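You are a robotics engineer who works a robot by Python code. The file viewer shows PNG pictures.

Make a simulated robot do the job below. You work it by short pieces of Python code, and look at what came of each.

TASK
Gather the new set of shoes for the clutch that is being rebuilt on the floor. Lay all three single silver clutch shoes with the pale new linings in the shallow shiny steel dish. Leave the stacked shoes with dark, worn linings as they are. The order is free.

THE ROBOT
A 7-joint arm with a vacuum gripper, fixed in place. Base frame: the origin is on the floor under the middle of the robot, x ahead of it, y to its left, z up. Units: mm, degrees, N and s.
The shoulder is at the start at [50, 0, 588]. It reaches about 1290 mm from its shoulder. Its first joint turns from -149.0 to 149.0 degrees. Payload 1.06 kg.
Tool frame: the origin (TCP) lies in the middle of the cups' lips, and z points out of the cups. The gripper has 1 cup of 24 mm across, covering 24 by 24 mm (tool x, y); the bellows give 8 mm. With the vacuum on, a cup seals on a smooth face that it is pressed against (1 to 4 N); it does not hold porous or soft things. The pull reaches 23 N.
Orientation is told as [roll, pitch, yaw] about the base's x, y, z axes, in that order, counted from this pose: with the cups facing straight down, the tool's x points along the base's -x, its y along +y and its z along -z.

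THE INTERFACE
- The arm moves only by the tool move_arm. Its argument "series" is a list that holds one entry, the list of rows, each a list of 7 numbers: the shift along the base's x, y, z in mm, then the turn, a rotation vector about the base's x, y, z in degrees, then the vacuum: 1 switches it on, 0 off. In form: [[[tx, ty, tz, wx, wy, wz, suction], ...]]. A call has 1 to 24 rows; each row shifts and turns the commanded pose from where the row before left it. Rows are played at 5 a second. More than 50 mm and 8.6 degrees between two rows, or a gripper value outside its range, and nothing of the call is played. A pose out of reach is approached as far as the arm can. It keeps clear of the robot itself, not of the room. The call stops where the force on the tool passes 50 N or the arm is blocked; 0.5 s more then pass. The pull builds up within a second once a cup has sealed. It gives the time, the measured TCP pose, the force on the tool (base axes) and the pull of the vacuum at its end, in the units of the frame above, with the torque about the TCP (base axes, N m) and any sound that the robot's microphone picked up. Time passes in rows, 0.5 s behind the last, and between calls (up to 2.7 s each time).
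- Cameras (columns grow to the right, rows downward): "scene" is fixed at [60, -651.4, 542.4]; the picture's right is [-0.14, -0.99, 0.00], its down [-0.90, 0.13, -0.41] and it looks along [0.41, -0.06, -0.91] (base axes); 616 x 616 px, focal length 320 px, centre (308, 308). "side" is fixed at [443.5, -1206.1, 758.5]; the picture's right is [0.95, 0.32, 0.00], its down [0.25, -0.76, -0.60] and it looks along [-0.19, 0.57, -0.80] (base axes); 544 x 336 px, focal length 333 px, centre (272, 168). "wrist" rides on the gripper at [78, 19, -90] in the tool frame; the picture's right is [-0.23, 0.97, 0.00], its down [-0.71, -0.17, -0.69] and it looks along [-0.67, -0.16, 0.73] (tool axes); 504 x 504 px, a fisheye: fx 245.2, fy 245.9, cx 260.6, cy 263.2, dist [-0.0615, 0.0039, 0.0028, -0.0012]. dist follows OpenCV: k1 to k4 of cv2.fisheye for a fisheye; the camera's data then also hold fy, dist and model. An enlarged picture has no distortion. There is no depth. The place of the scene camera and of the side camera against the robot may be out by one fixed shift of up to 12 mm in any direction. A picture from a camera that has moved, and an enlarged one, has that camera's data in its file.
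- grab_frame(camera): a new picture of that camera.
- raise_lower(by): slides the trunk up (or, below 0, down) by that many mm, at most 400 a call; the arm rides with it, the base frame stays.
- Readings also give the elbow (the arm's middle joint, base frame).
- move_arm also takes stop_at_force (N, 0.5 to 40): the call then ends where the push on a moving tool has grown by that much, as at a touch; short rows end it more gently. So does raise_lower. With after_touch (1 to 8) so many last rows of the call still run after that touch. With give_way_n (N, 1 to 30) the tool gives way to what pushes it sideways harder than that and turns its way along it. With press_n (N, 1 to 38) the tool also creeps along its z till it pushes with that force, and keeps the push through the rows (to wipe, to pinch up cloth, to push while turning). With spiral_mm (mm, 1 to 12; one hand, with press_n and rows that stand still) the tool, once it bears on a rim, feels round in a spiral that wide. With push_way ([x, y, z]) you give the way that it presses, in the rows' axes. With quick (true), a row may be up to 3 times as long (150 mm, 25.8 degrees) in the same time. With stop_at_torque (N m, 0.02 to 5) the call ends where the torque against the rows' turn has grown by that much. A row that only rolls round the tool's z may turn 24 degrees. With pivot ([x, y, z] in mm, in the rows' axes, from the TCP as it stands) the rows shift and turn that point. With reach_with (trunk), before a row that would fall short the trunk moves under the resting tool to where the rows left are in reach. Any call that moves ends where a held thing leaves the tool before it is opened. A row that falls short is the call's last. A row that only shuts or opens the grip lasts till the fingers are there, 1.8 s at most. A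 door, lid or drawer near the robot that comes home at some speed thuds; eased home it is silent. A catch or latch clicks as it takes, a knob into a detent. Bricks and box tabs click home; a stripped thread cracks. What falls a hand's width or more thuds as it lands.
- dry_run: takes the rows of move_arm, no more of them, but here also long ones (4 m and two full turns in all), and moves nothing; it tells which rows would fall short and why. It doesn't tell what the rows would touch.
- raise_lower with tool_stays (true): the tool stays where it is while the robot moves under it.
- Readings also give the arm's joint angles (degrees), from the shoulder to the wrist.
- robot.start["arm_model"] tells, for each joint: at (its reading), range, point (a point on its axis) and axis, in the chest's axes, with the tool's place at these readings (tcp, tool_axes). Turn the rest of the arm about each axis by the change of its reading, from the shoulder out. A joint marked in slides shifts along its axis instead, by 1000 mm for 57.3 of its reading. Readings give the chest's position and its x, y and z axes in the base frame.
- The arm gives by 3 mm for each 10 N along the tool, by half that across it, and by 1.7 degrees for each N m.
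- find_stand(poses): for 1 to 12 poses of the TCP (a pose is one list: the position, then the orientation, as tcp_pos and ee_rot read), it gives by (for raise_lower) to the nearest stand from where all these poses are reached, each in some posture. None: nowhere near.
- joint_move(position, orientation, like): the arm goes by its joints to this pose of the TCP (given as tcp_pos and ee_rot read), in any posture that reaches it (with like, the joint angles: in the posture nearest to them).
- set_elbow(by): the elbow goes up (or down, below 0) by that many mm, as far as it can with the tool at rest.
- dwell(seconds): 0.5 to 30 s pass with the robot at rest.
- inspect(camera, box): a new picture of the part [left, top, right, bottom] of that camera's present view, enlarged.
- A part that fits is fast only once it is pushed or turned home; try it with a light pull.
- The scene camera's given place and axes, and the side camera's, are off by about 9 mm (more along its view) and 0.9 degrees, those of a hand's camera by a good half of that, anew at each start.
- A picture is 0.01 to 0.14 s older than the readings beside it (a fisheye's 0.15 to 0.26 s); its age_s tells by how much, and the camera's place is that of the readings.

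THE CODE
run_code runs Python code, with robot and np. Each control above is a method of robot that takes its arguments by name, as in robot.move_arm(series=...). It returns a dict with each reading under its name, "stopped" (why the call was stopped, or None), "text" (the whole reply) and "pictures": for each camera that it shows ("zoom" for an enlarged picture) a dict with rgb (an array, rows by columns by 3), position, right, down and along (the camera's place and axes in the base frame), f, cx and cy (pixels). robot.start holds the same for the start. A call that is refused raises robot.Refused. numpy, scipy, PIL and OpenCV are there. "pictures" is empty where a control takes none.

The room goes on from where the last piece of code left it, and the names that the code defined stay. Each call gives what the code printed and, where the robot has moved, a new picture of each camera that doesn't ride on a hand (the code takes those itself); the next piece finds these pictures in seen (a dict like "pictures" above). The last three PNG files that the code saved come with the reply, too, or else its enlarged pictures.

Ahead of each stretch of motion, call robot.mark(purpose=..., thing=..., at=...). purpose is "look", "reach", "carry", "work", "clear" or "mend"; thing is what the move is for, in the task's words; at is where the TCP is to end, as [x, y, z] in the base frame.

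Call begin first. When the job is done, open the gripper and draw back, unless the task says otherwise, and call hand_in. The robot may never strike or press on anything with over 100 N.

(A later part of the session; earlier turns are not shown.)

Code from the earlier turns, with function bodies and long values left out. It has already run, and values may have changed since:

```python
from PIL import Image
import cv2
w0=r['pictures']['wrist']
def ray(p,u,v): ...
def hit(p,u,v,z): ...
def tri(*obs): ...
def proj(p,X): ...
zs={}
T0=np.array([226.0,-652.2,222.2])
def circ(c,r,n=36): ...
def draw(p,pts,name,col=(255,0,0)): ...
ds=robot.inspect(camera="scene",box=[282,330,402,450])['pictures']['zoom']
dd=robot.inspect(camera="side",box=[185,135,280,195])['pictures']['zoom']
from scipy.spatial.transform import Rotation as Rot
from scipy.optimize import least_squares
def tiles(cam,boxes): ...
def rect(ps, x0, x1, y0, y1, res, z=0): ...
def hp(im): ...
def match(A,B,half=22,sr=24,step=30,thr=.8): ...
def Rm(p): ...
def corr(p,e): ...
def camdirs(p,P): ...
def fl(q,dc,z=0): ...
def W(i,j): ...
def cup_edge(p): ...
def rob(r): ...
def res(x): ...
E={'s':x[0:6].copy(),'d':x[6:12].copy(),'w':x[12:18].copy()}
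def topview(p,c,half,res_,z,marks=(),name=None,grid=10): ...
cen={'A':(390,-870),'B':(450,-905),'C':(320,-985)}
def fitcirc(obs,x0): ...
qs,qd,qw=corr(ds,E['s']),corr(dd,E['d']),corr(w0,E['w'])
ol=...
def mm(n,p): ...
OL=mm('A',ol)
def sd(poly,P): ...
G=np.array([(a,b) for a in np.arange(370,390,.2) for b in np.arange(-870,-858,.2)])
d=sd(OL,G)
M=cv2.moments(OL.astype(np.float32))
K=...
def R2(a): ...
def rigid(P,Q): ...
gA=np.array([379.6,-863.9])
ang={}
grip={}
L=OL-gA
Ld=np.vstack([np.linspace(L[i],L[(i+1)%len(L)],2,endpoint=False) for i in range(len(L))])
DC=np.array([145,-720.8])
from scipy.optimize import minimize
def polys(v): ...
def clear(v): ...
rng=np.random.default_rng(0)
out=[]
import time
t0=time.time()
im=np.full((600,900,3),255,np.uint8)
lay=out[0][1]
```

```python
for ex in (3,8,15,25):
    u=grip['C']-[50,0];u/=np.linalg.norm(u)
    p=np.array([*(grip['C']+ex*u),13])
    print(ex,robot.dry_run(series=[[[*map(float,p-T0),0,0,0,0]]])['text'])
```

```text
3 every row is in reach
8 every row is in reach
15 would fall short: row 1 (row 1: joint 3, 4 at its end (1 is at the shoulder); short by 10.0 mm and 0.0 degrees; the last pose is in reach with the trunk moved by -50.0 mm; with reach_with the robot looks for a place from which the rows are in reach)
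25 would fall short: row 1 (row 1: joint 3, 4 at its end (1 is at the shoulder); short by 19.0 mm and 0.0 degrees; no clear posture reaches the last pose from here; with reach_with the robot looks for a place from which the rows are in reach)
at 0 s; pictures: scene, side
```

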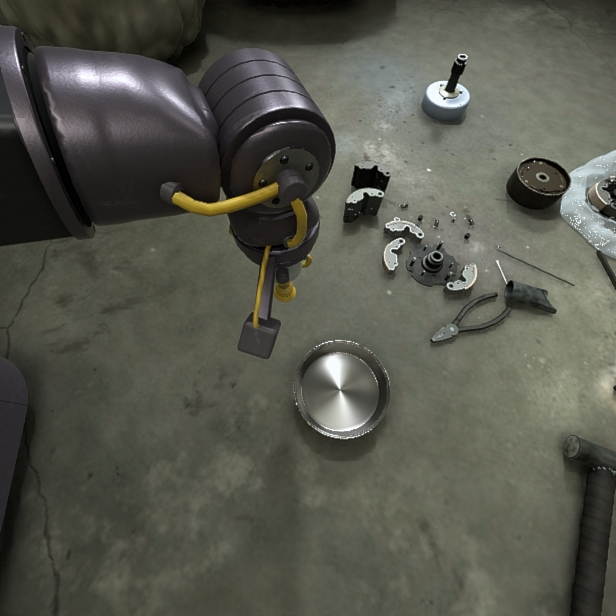

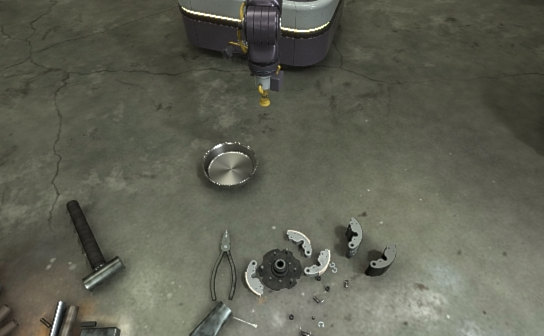

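```python
from math import comb
st={'p':T0.copy(),'yaw':0.}
def upd(r,show=True):
    st['p']=np.array(r['tcp_pos'],float);st['yaw']=r['ee_rot'][2];st['r']=r
    if show: print({k:r.get(k) for k in('t','tcp_pos','ee_rot','wrist_force','moment','pull','stopped','joint angles')},[l for l in r['text'].split('\n') if 'sound' in l.lower() or 'hear' in l.lower()])
    return r
def path(ctrl,yaw,vac,step=38,dry=False):
    C=np.array([st['p']]+[np.array(c,float) for c in ctrl]);n=len(C)-1
    t=np.linspace(0,1,400)[:,None];B=sum(comb(n,i)*t**i*(1-t)**(n-i)*C[i] for i in range(n+1))
    s=np.r_[0,np.cumsum(np.linalg.norm(np.diff(B,axis=0),axis=1))];dy=yaw-st['yaw']
    N=int(min(24,max(3,np.ceil(1.5*s[-1]/step),np.ceil(2.25*abs(dy)/8))))
    u=np.linspace(0,1,N+1);u=3*u**2-2*u**3
    P=np.stack([np.interp(u*s[-1],s,B[:,k]) for k in range(3)],1);Y=dy*(3*u**2-2*u**3)
    rows=[[*map(float,P[i+1]-P[i]),0,0,float(Y[i+1]-Y[i]),vac] for i in range(N)]
    return (rows,P,Y) if dry else rows
def go(rows,**k): return upd(robot.move_arm(series=[rows],**k))
robot.mark(purpose="reach",thing="first silver clutch shoe with pale new lining",at=[*map(float,grip['A']),19])
upd(robot.raise_lower(by=-50))
go(path([[*grip['A'],125],[*grip['A'],52]],0,0))
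def look(n,z=19.3):
    g=np.array([*grip[n],z]);o={}
    o['w']=robot.inspect(camera="wrist",box=[170,140,350,320])['pictures']['zoom']
    u,v=proj(corr(robot.start['pictures']['scene'],E['s']),g+[0,0,12])[0];o['s']=robot.inspect(camera="scene",box=[int(u-40),int(v-40),int(u+40),int(v+40)])['pictures']['zoom']
    u,v=proj(corr(robot.start['pictures']['side'],E['d']),g+[0,0,12])[0];o['d']=robot.inspect(camera="side",box=[int(u-42),int(v-26),int(u+42),int(v+26)])['pictures']['zoom']
    O=np.c_[Ld@R2(ang[n]).T+grip[n],np.full(len(Ld),z)]
    for k in 'wsd': draw(corr(o[k],E[k]),np.vstack([circ(st['p'],12.4),O]),k+'.png')
    o['tcp']=st['p'].copy();return o
lA=look('A')
```

```text
{'t': 1.2, 'tcp_pos': [227.0, -652.1, 171.1], 'ee_rot': [0.0, 0.0, 0.0], 'wrist_force': [0.9, -0.2, -0.2], 'moment': [0.03, -0.01, 0.01], 'pull': 0.2, 'stopped': None, 'joint angles': [74.8, 75.6, 6.5, 6.0, 0.0, -75.6, -74.8]} []
{'t': 4.1, 'tcp_pos': [380.7, -864.7, 50.9], 'ee_rot': [0.0, 0.0, 0.0], 'wrist_force': [-0.2, 0.5, 0.2], 'moment': [0.01, 0.02, 0.03], 'pull': 0.1, 'stopped': None, 'joint angles': [69.1, 72.4, 14.3, 13.8, 0.0, -72.4, -69.1]} []
at 4 s; pictures: scene, side, w.png, s.png, d.png
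```

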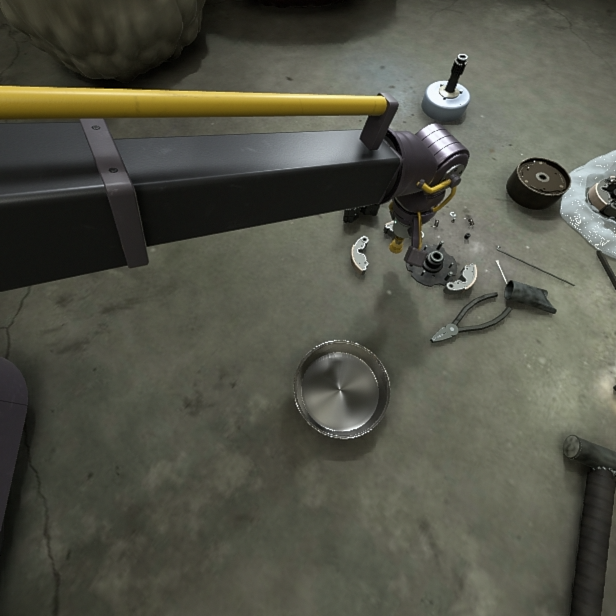

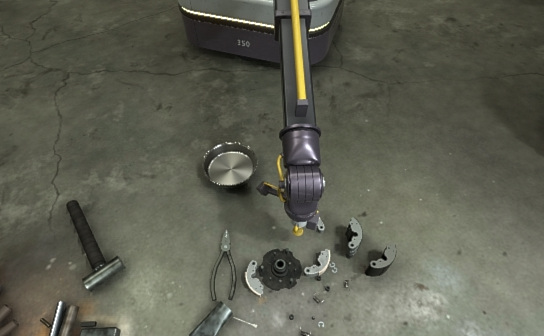

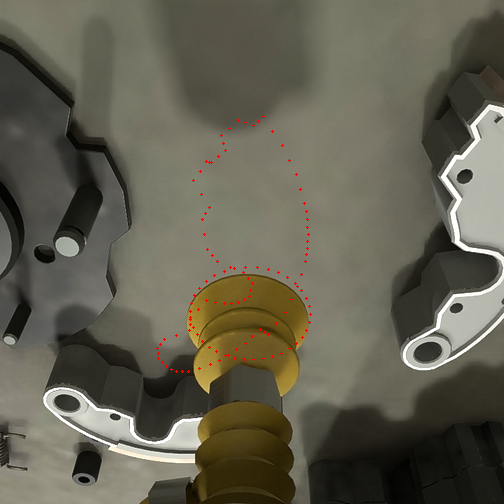

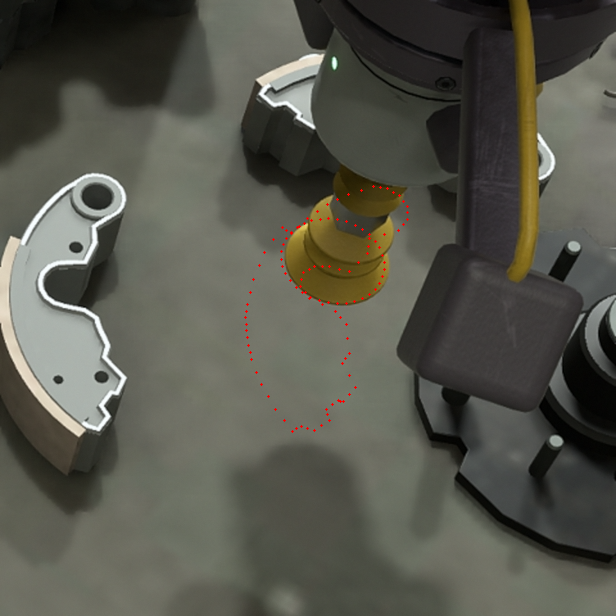

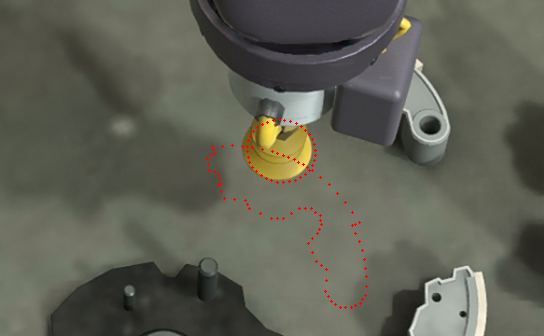

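```python
print(st['r']['text'])
print(lA['w']['position']-st['p'], w0['position']-T0, Rm(lA['w'])-Rm(w0))
zA=robot.inspect(camera="scene",box=[338,230,384,276])['pictures']['zoom']
cen['A2']=(390,-810)
topview(corr(zA,E['s']),cen['A2'],50,.125,19.3,name='a.png')
q0=corr(w0,E['w']);Woff=q0['position']-T0;WR=Rm(q0)
def wcam(p,tcp=None,yaw=None):
    tcp=st['p'] if tcp is None else tcp;R=Rot.from_euler('z',st['yaw'] if yaw is None else yaw,degrees=True).as_matrix()
    q=dict(p);q['position']=tcp+R@Woff;q['right'],q['down'],q['along']=(R@WR).T;return q
wA=robot.inspect(camera="wrist",box=[285,150,425,290])['pictures']['zoom']
topview(wcam(wA),cen['A2'],50,.125,19.3,name='b.png')
now=robot.inspect(camera="scene",box=[280,140,600,460])['pictures']['zoom']
allO=np.vstack([np.c_[Ld@R2(ang[n]).T+grip[n],np.full(len(Ld),19.3)][::3] for n in 'ABC']+[circ([*DC,42.3],74.8)])
draw(corr(now,E['s']),allO,'c.png')
```

```text
t: 4.1
tcp_pos: [380.7, -864.7, 50.9]
ee_rot: [0.0, 0.0, 0.0]
wrist_force: [-0.2, 0.5, 0.2]
moment: [0.01, 0.02, 0.03]
pull: 0.1
joint angles: [69.1, 72.4, 14.3, 13.8, 0.0, -72.4, -69.1]
elbow: [345.1, -773.9, 274.7]
joints allow a turn about the tool's z of: [240.0, -100.0]
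trunk travel left (down, up): [-33.0, 677.0]
chest position: [0.7, 0.3, 537.3]
chest axes: [[1.0, 0.0, 0.0], [0.0, 1.0, 0.0001], [0.0, -0.0001, 1.0]]
[-78.3  19.2  90. ] [-78.8  19.6  88.6] [[ 0. -0.  0.]
 [-0. -0. -0.]
 [ 0.  0.  0.]]
at 4 s; pictures: a.png, b.png, c.png
```

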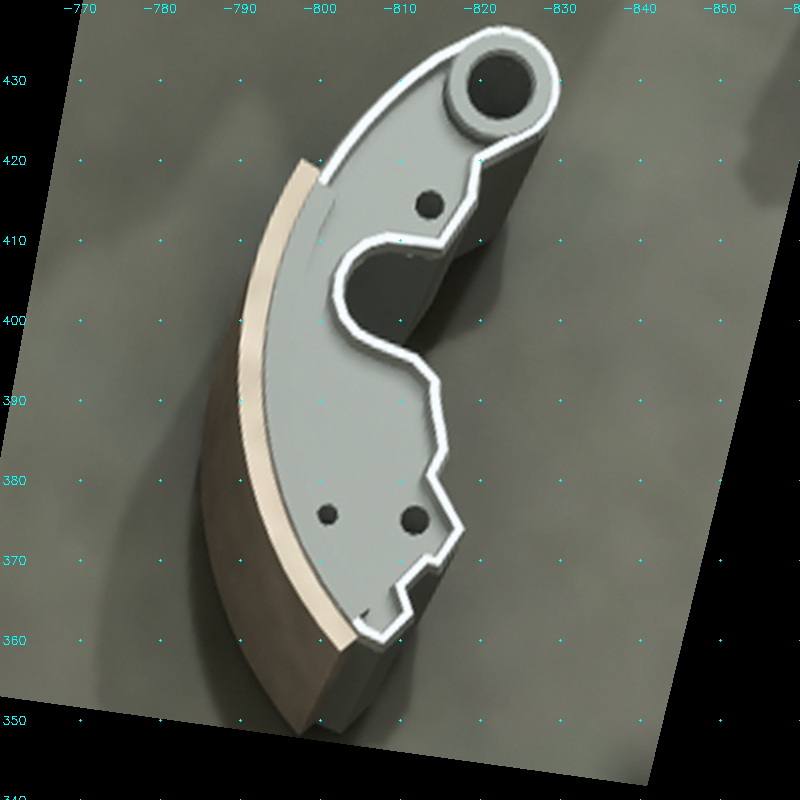

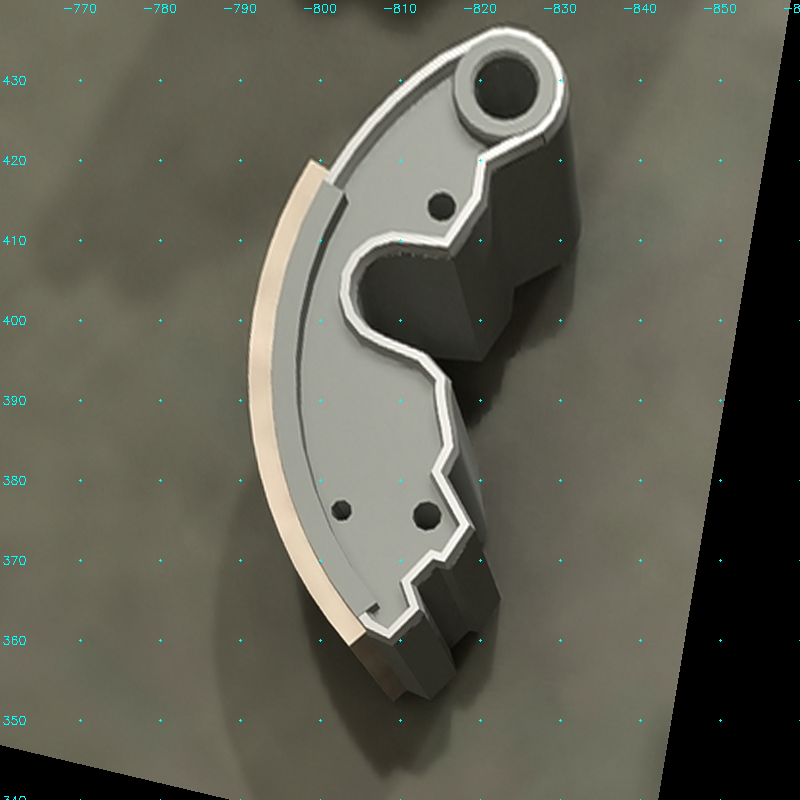

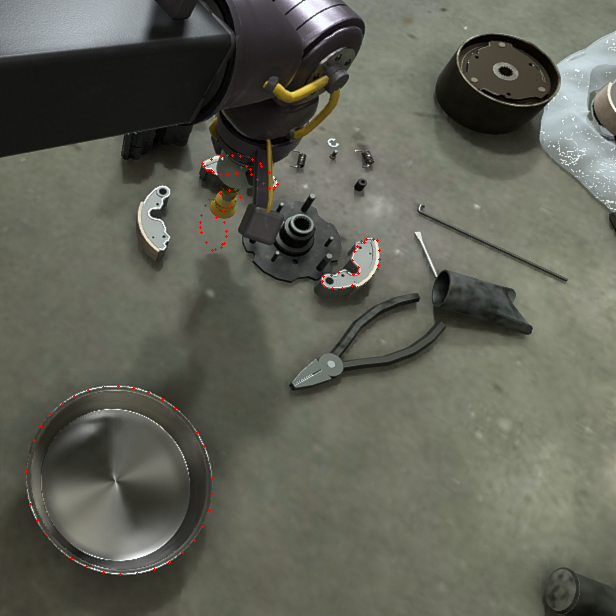

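```python
Ks=mm('A2',[(502,84),(303,158),(342,653),(466,529)]);Kw=mm('A2',[(506,85),(312,160),(351,646),(473,525)])
for k in (Ks,Kw):
    a,t=rigid(K['A'],k);print(a,R2(a)@gA+t,np.abs(K['A']@R2(a).T+t-k).max(),k.std(0))
a,t=rigid(K['A'],Ks);ang['A']=a;grip['A']=R2(a)@gA+t
a,t=rigid(K['A'],Kw);g=R2(a)@gA+t
robot.mark(purpose="reach",thing="first silver clutch shoe with pale new lining",at=[*map(float,g),19])
go(path([[*g,50],[*g,32]],0,0,step=24))
def look(n,z=19.3,g=None,a=None):
    g2=grip[n] if g is None else g;a=ang[n] if a is None else a
    g=np.array([*g2,z]);o={}
    o['w']=robot.inspect(camera="wrist",box=[180,160,340,320])['pictures']['zoom']
    u,v=proj(corr(robot.start['pictures']['scene'],E['s']),g+[0,0,8])[0];o['s']=robot.inspect(camera="scene",box=[int(u-34),int(v-34),int(u+34),int(v+34)])['pictures']['zoom']
    u,v=proj(corr(robot.start['pictures']['side'],E['d']),g+[0,0,8])[0];o['d']=robot.inspect(camera="side",box=[int(u-42),int(v-26),int(u+42),int(v+26)])['pictures']['zoom']
    O=np.c_[Ld@R2(a).T+g2,np.full(len(Ld),z)]
    for k in 'wsd': draw(wcam(o[k]) if k=='w' else corr(o[k],E[k]),np.vstack([circ(st['p'],12.4),O]),k+'.png')
    o['tcp']=st['p'].copy();return o
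lA=look('A')
```

```text
16.293948967185674 [ 386.52 -803.62] 0.22307014541308945 [30.06 10.36]
16.505275733191844 [ 386.75 -804.55] 0.42938111180001215 [29.61 10.13]
{'t': 5.5, 'tcp_pos': [385.5, -805.7, 33.6], 'ee_rot': [0.0, 0.0, 0.0], 'wrist_force': [-0.9, -0.3, -0.8], 'moment': [0.03, -0.01, -0.03], 'pull': 0.0, 'stopped': None, 'joint angles': [67.3, 70.3, 13.0, 12.5, 0.0, -70.3, -67.3]} []
at 6 s; pictures: scene, side, w.png, s.png, d.png
```

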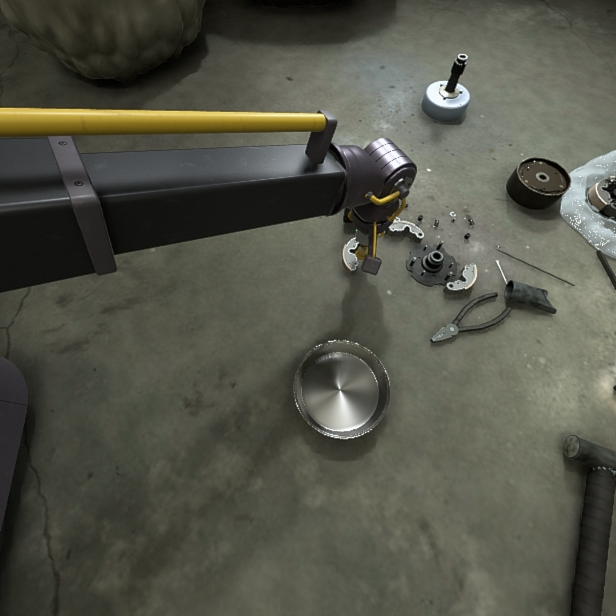

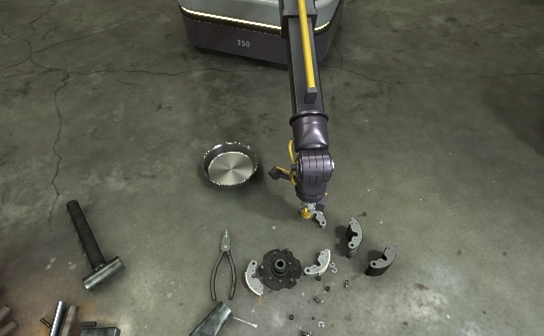

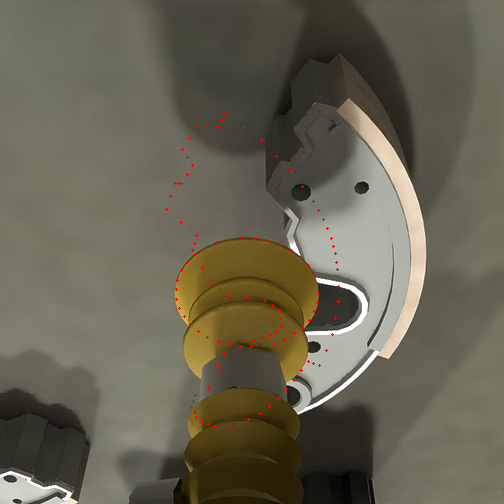

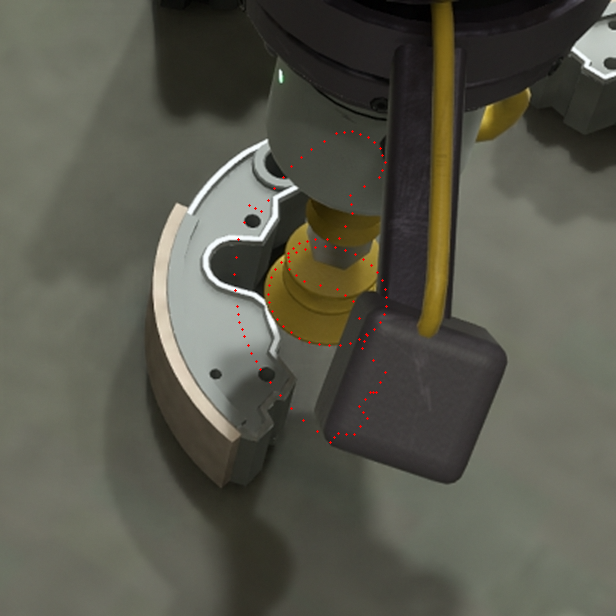

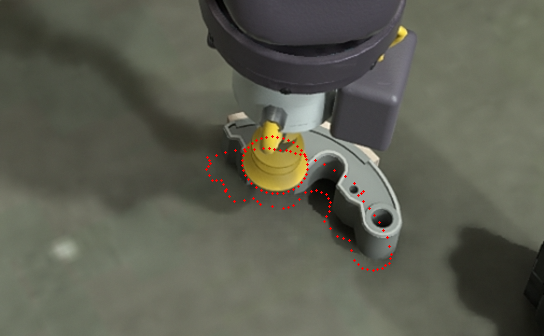

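```python
b4=robot.inspect(camera="wrist",box=[180,160,340,320])['pictures']['zoom']
upd(robot.dwell(seconds=0.5))
af=robot.inspect(camera="wrist",box=[180,160,340,320])['pictures']['zoom']
g=lambda p: cv2.cvtColor(p['rgb'],cv2.COLOR_RGB2GRAY)[60:380,320:450].astype(np.float32)
print(cv2.phaseCorrelate(g(lA['w']),g(b4)),cv2.phaseCorrelate(g(b4),g(af)))
cen['A3']=(395,-795)
lA=look('A')
topview(corr(lA['s'],E['s']),cen['A3'],50,.125,19.3,name='a.png')
topview(wcam(lA['w']),cen['A3'],50,.125,19.3,name='b.png')
topview(corr(lA['d'],E['d']),cen['A3'],50,.125,19.3,name='c.png');
```

```text
{'t': 6.0, 'tcp_pos': [385.4, -805.7, 33.6], 'ee_rot': [0.0, 0.0, 0.0], 'wrist_force': [0.0, 0.3, 0.4], 'moment': [-0.01, 0.01, -0.02], 'pull': 0.1, 'stopped': None, 'joint angles': [67.3, 70.3, 13.0, 12.6, 0.0, -70.3, -67.3]} []
((0.5011448382897612, -0.000349117635607854), 0.993439226327119) ((1.2646461259277118, 3.9694543181938116), 0.8545539399429604)
at 6 s; pictures: scene, side, a.png, b.png, c.png
```

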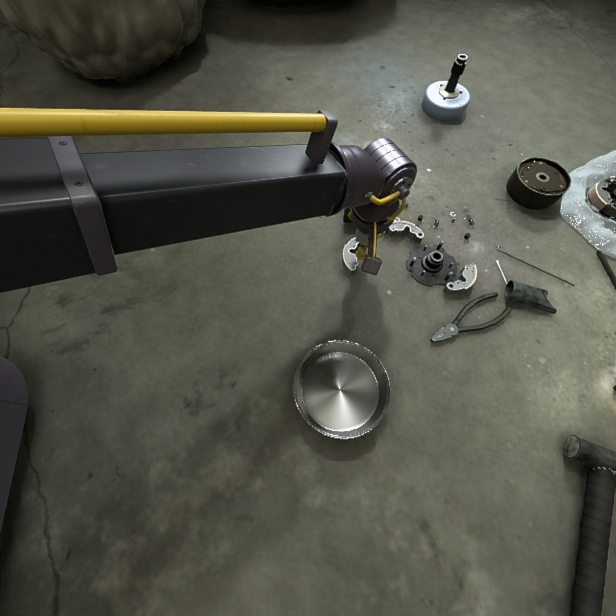

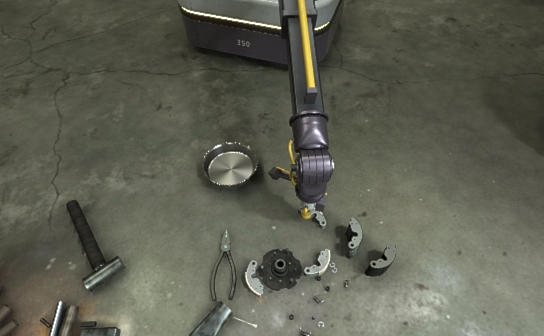

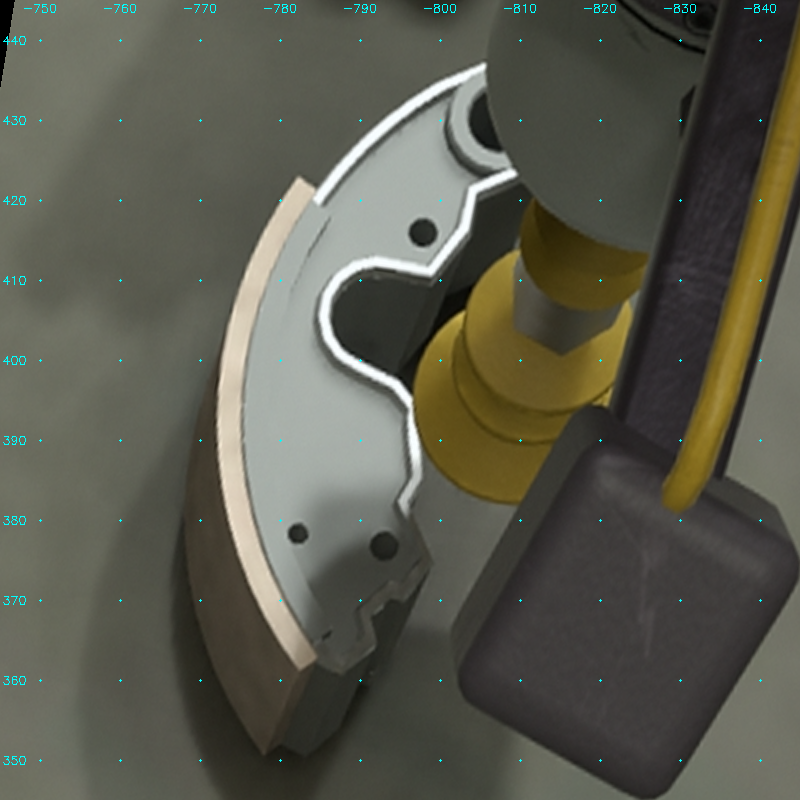

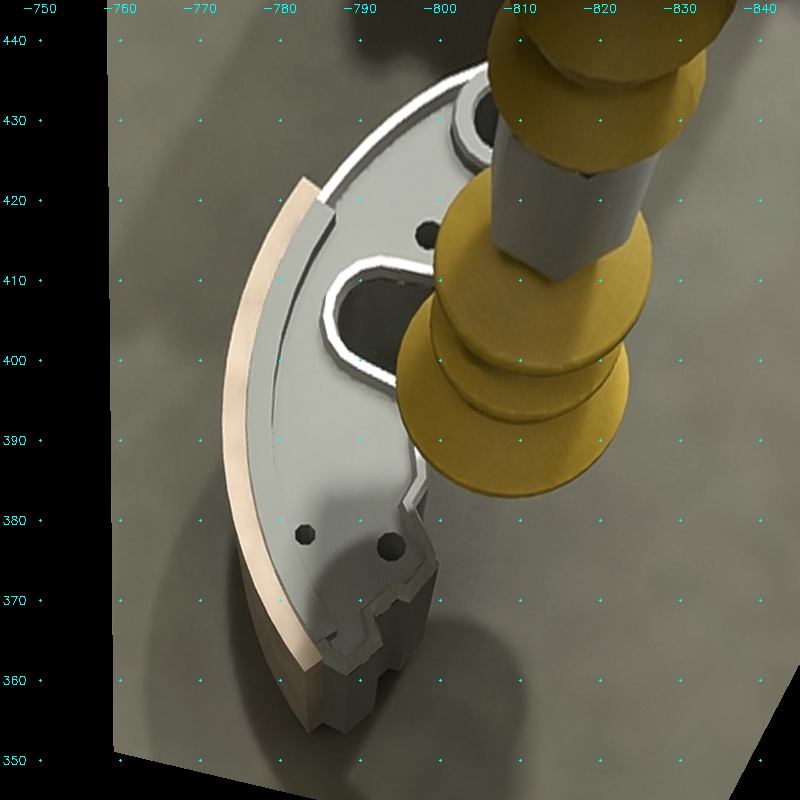

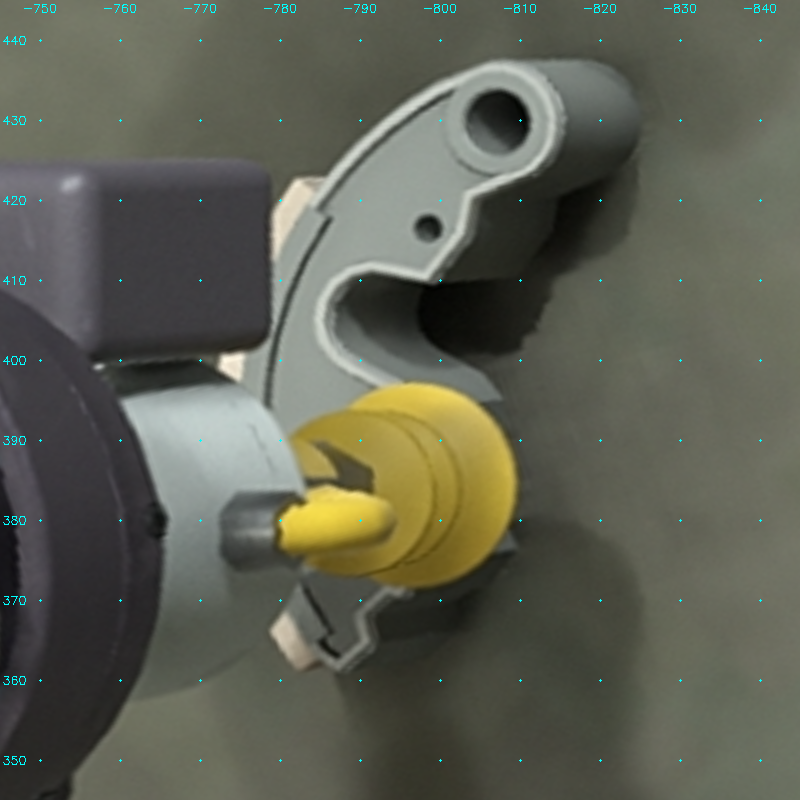

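```python
q=corr(lA['s'],E['s'])
moved=np.linalg.norm(hit(q,216.5,374.5,19.3)[:2]-mm('A3',[(298,533)])[0]);print('moved during dwell',moved)
Ks=mm('A3',[(299,176),(301,670),(432,567)]);Kw=mm('A3',[(304,176),(304,671),(439,566)])
for k in (Ks,Kw):
    a,t=rigid(K['A'][1:],k);print(a,R2(a)@gA+t,np.abs(K['A'][1:]@R2(a).T+t-k).max())
ang['A']=a;grip['A']=R2(a)@(gA+[0,.3])+t
if moved<.5:
    robot.mark(purpose="reach",thing="first silver clutch shoe with pale new lining",at=[*map(float,grip['A']),18])
    rows=path([[*grip['A'],33],[*grip['A'],25]],0,0,step=8)+[[0,0,-2,0,0,0,1]]*6
    go(rows,stop_at_force=3)
    lA=look('A')
```

```text
moved during dwell 0.12802042871206348
11.601207272708557 [ 388.65 -785.51] 0.7132636447565801
11.565295684695107 [ 388.65 -786.13] 0.5814281941597983
{'t': 8.6, 'tcp_pos': [389.4, -784.5, 20.5], 'ee_rot': [0.0, 0.0, 0.0], 'wrist_force': [0.5, 0.4, -0.3], 'moment': [-0.04, -0.01, 0.03], 'pull': 23.3, 'stopped': "stopped in row 10: the force on the tool changed by as much as was asked; the commanded pose now lies on the row's line, as far along as the tool got", 'joint angles': [66.6, 69.2, 12.7, 12.2, 0.0, -69.2, -66.6]} []
at 9 s; pictures: scene, side, w.png, s.png, d.png
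```

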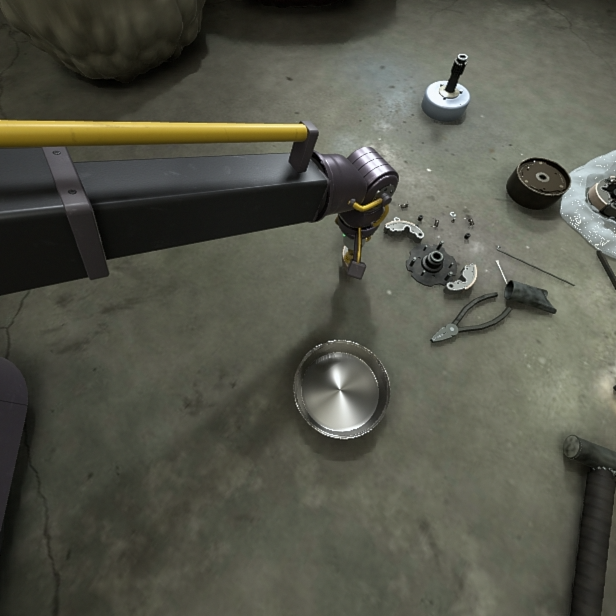

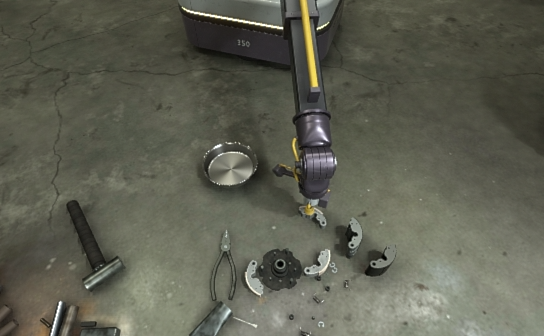

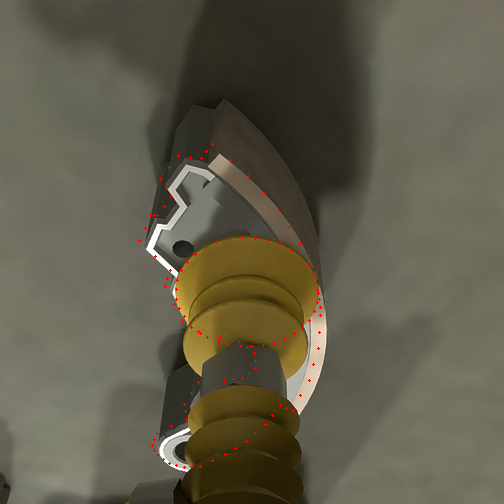

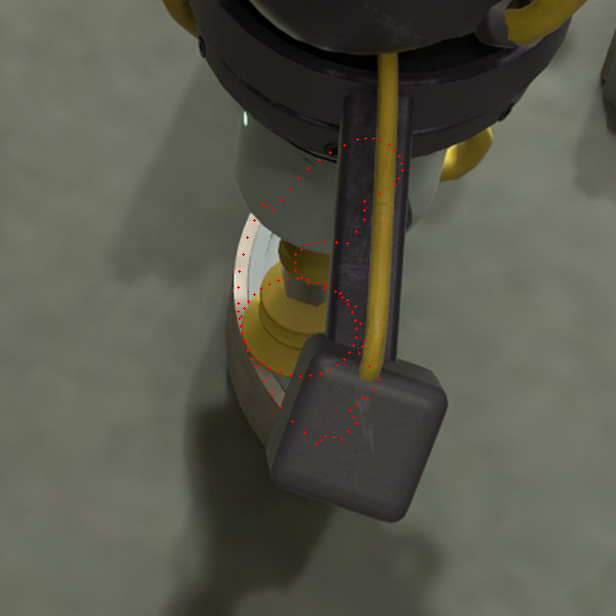

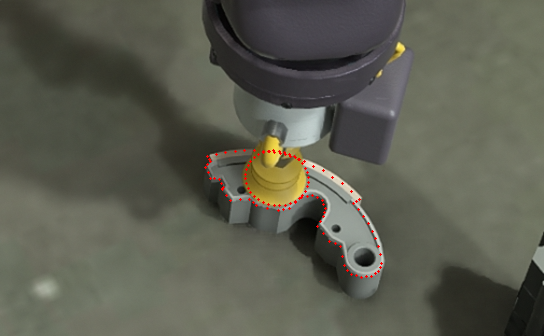

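```python
rot=12.1
ang0={'A':0.,'B':-86.47,'C':153.85}
place={n:DC+R2(rot)@lay[3*i:3*i+2] for i,n in enumerate('ABC')}
pang={n:ang0[n]+lay[3*i+2]+rot for i,n in enumerate('ABC')}
print(place,pang)
def carry_plan(n,h=105,zend=44):
    p=st['p'];t=place[n]
    rows,P,Y=path([[p[0],p[1],h-25],[p[0],p[1],h],[*t,h+10],[*t,h],[*t,zend]],st['yaw']+pang[n]-ang[n],1,step=34,dry=True)
    cl=[]
    for q,y in zip(P,Y):
        rr=np.linalg.norm(Ld@R2(ang[n]+y).T+q[:2]-DC,axis=1)
        if rr.max()>64 and rr.min()<85: cl.append(q[2]-20.5-42.3)
    print(len(rows),'rim clearance',min(cl),np.abs(np.array(rows)).max(0),P[:6])
    return rows,min(cl)
rows,c=carry_plan('A')
assert c>15
robot.mark(purpose="carry",thing="first silver clutch shoe, into the shallow steel dish",at=[*map(float,place['A']),32])
go(rows)
lA=look('A',z=st['p'][2]-.5,g=st['p'][:2],a=pang['A'])
```

```text
{'A': array([ 133.45, -696.7 ]), 'B': array([ 183.84, -717.88]), 'C': array([ 121.89, -753.91])} {'A': np.float64(-26.266900892022605), 'B': np.float64(-74.4236659434679), 'C': np.float64(153.85228675676402)}
16 rim clearance 34.4824410856542 [30.57 10.49 17.2   0.    0.    5.23  1.  ] [[ 389.4  -784.5    20.5 ]
 [ 389.39 -784.5    24.4 ]
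 [ 389.04 -784.38   35.4 ]
 [ 385.54 -783.18   52.03]
 [ 372.65 -778.75   69.23]
 [ 350.88 -771.28   81.69]]
{'t': 12.1, 'tcp_pos': [132.6, -694.8, 43.2], 'ee_rot': [-0.2, 0.1, -37.9], 'wrist_force': [0.0, -0.1, -1.6], 'moment': [0.05, 0.01, 0.01], 'pull': 22.9, 'stopped': None, 'joint angles': [83.2, 66.7, 8.3, 7.9, -0.1, -66.7, -45.3]} []
at 12 s; pictures: scene, side, w.png, s.png, d.png
```

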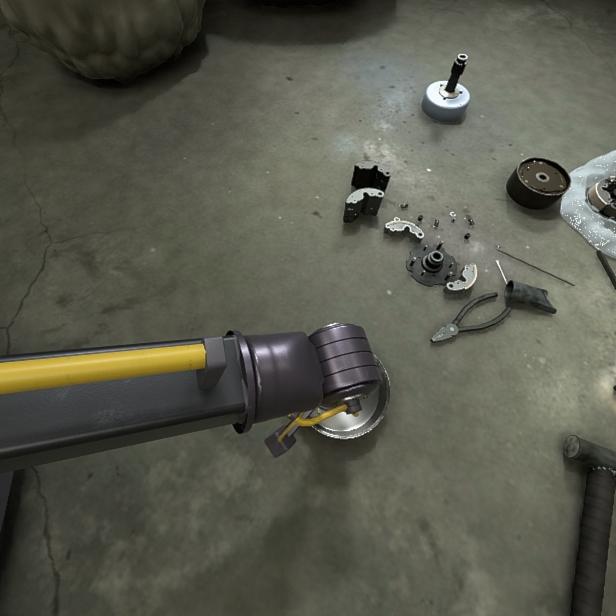

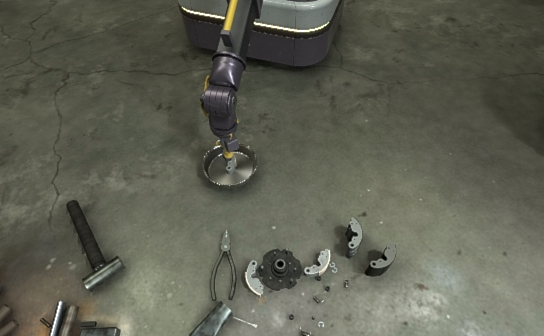

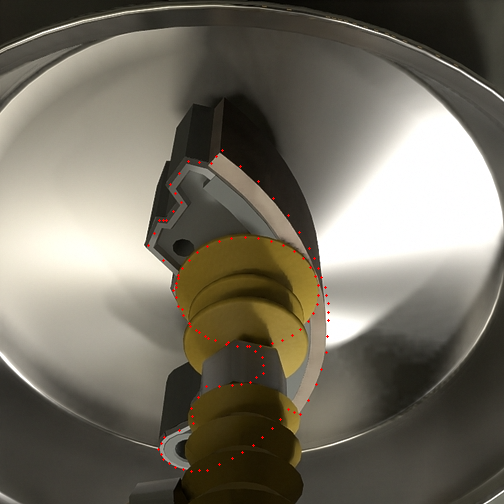

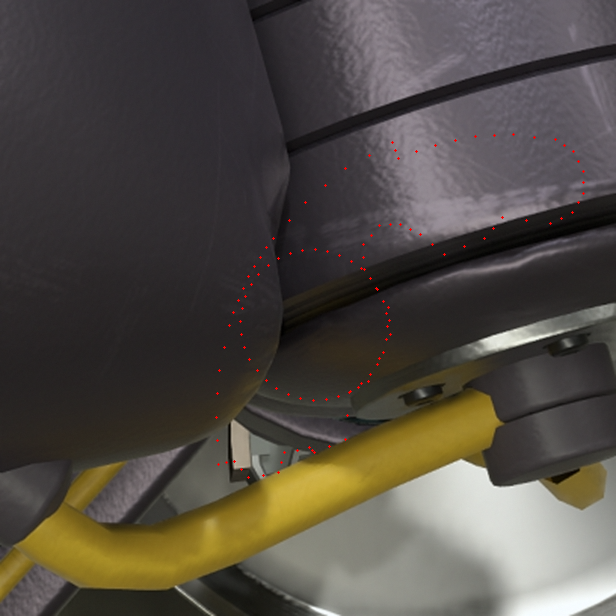

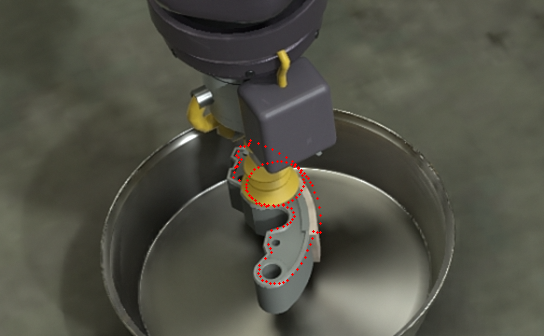

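```python
r=go([[0.4,-0.3,-4,0,0,0,1],[0.4,-0.3,-3,0,0,0,1]]+[[0,0,-2,0,0,0,1]]*10,stop_at_force=3)
zB=robot.inspect(camera="scene",box=[381,207,427,253])['pictures']['zoom']
topview(corr(zB,E['s']),cen['B'],50,.125,19.3,marks=[grip['B']],name='a.png')
Image.fromarray(robot.inspect(camera="side",box=[185,135,280,195])['pictures']['zoom']['rgb']).save('b.png')
```

```text
{'t': 13.6, 'tcp_pos': [134.1, -696.4, 34.9], 'ee_rot': [-0.2, 0.0, -37.9], 'wrist_force': [-0.2, 0.8, -0.5], 'moment': [0.02, -0.02, 0.01], 'pull': 23.2, 'stopped': "stopped in row 5: the force on the tool changed by as much as was asked; the commanded pose now lies on the row's line, as far along as the tool got", 'joint angles': [83.1, 66.1, 8.4, 8.0, 0.0, -66.1, -45.3]} []
at 14 s; pictures: scene, side, a.png, b.png
```

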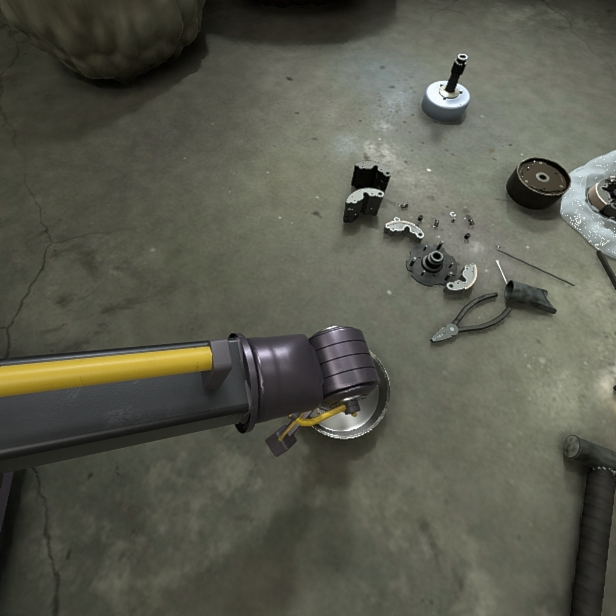

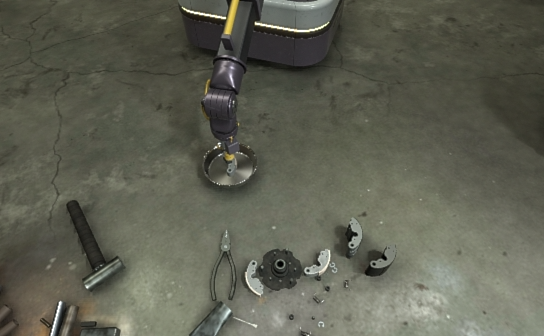

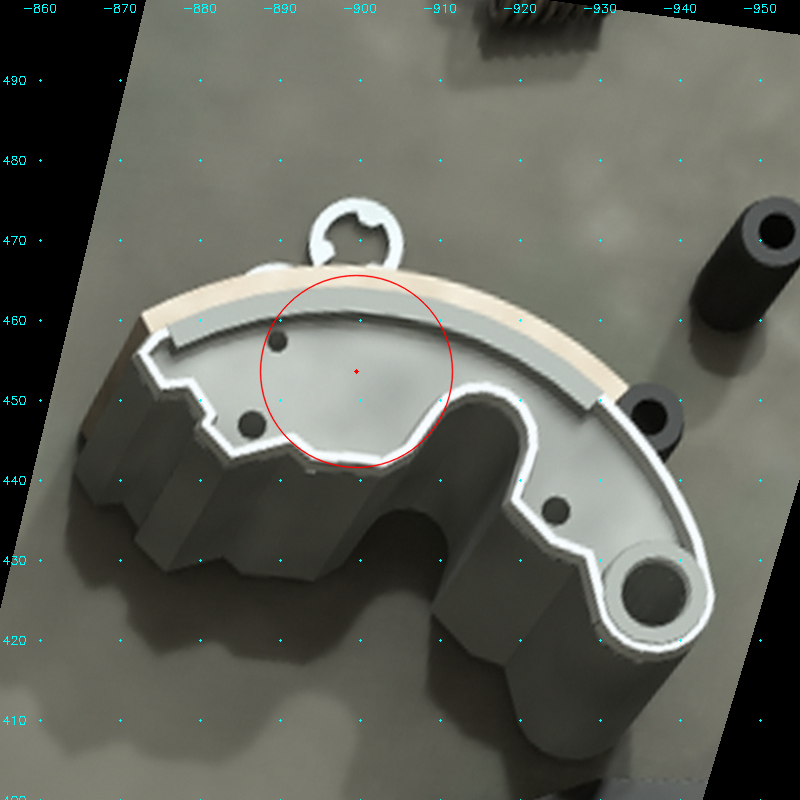

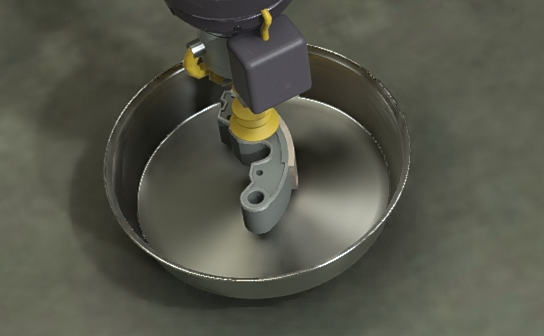

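```python
def release(name):
    robot.mark(purpose="clear",thing=name,at=[float(st['p'][0]),float(st['p'][1]),float(st['p'][2]+14)])
    return go([[0,0,0,0,0,0,0],[0,0,0,0,0,0,0],[0,0,0,0,0,0,0],[0,0,4,0,0,0,0],[0,0,10,0,0,0,0]])
def reach(n,name):
    p=st['p'];g=grip[n]
    robot.mark(purpose="reach",thing=name,at=[*map(float,g),20])
    return go(path([[p[0],p[1],100],[*g,120],[*g,95],[*g,35]],st['yaw'],0,step=40)+[[0,0,0,0,0,0,0]])
r=release("first silver clutch shoe, in the dish")
assert r['pull']<2
reach('B',"second silver clutch shoe with pale new lining")
lB=look('B')
```

```text
{'t': 15.2, 'tcp_pos': [133.0, -695.6, 49.4], 'ee_rot': [-0.1, 0.0, -37.9], 'wrist_force': [-0.6, -1.0, -0.2], 'moment': [-0.03, -0.02, -0.02], 'pull': 0.1, 'stopped': None, 'joint angles': [83.1, 67.1, 8.3, 7.9, -0.1, -67.1, -45.3]} []
{'t': 18.8, 'tcp_pos': [456.3, -900.6, 34.2], 'ee_rot': [-0.1, 0.0, -37.9], 'wrist_force': [0.3, 0.0, -0.6], 'moment': [0.0, 0.0, 0.04], 'pull': 0.0, 'stopped': None, 'joint angles': [65.7, 72.5, 16.1, 15.7, -0.1, -72.5, -27.9]} []
at 19 s; pictures: scene, side, w.png, s.png, d.png
```

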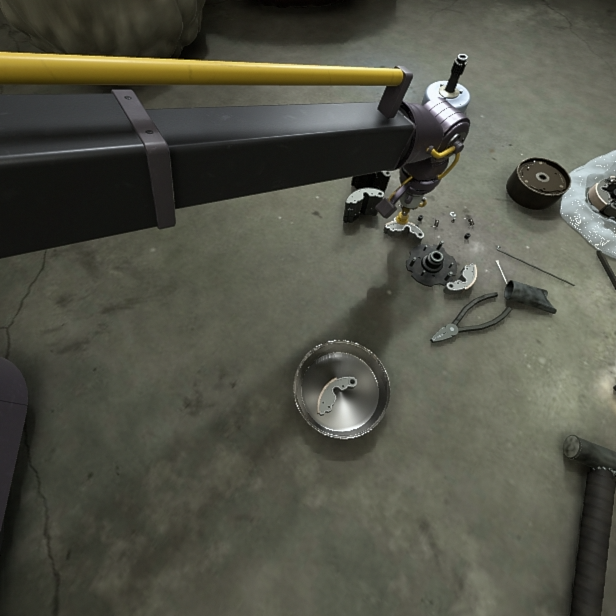

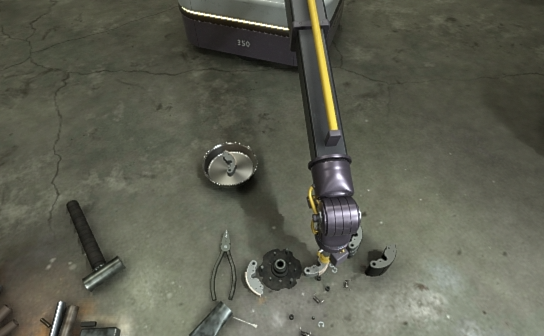

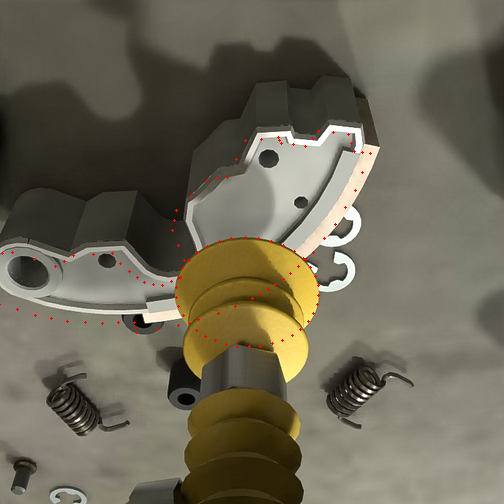

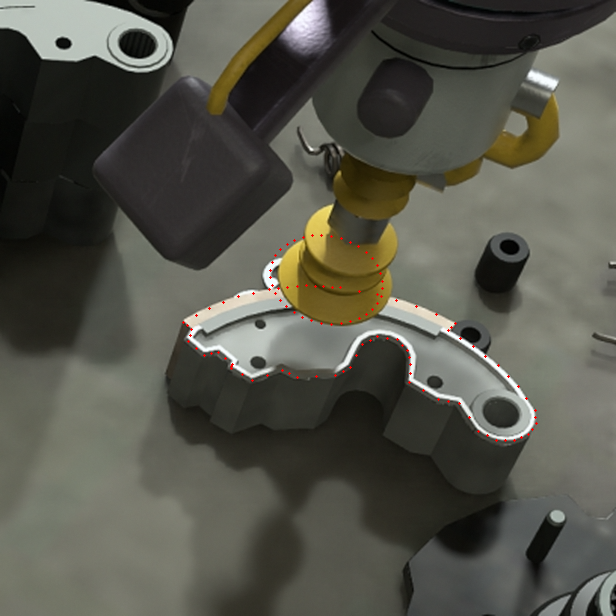

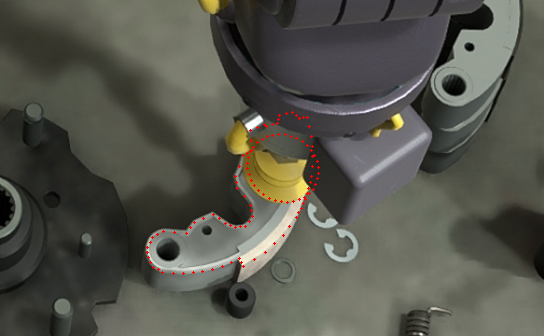

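```python
def wristfit(n,o,uv,idx):
    q=wcam(o['w']);Pm=K['A'][idx]-gA
    def f(x): return (proj(q,np.c_[Pm@R2(x[3]).T+x[:2],np.full(len(Pm),x[2])])-np.array(uv)-.5).ravel()
    s=least_squares(f,[*grip[n],19.3,ang[n]]);return s.x[:3]-st['p'],s.x[3],np.abs(s.fun).max()
print(wristfit('B',lB,[(28,270),(143,323),(379,147),(256,130)],[0,1,2,3]))
print(tri((corr(lB['s'],E['s']),335.5,281),(corr(lB['d'],E['d']),278,170)),grip['B'])
topview(wcam(lB['w']),cen['B'],50,.125,19.3,marks=[st['p'][:2]],name='a.png');
```

```text
(array([ -1.1 ,   2.2 , -17.97]), np.float64(-87.11113970624338), np.float64(1.7546259525299206))
(array([ 455. , -902.2,   34.8]), [0.1, 0.1]) [ 453.67 -899.46]
at 19 s; pictures: a.png
```

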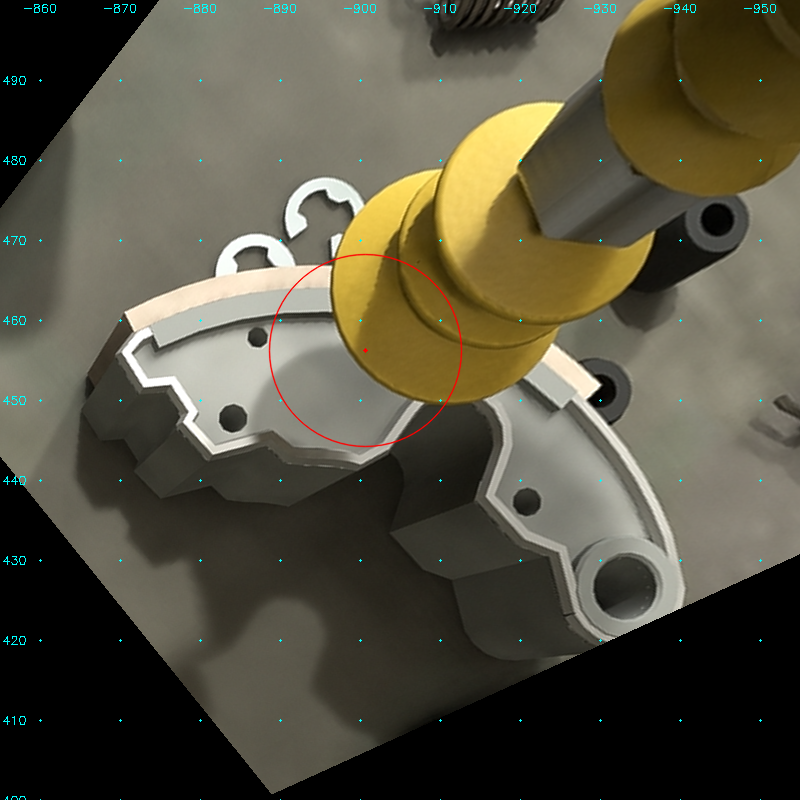

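```python
def grab(dx,dy):
    return go([[dx*.6,dy*.6,-4.5,0,0,0,0],[dx*.4,dy*.4,-4.5,0,0,0,0]]+[[0,0,-2,0,0,0,1]]*7,stop_at_force=3)
r=grab(-1.1,2.6)
lB=look('B')
dz=robot.inspect(camera="scene",box=[282,330,402,450])['pictures']['zoom']
def dishplot(p,name): draw(p,np.vstack([np.c_[Ld@R2(pang[n]).T+place[n],np.full(len(Ld),32.)] for n in 'ABC']+[circ([*DC,42.3],74.8)]),name)
dishplot(corr(dz,E['s']),'d.png')
```

```text
{'t': 20.6, 'tcp_pos': [453.4, -898.2, 20.9], 'ee_rot': [-0.2, 0.0, -37.9], 'wrist_force': [0.7, 1.1, 0.7], 'moment': [0.01, -0.03, -0.02], 'pull': 23.0, 'stopped': "stopped in row 6: the force on the tool changed by as much as was asked; the commanded pose now lies on the row's line, as far along as the tool got", 'joint angles': [65.8, 71.7, 16.1, 15.8, -0.1, -71.7, -27.9]} []
at 21 s; pictures: scene, side, w.png, s.png, d.png
```

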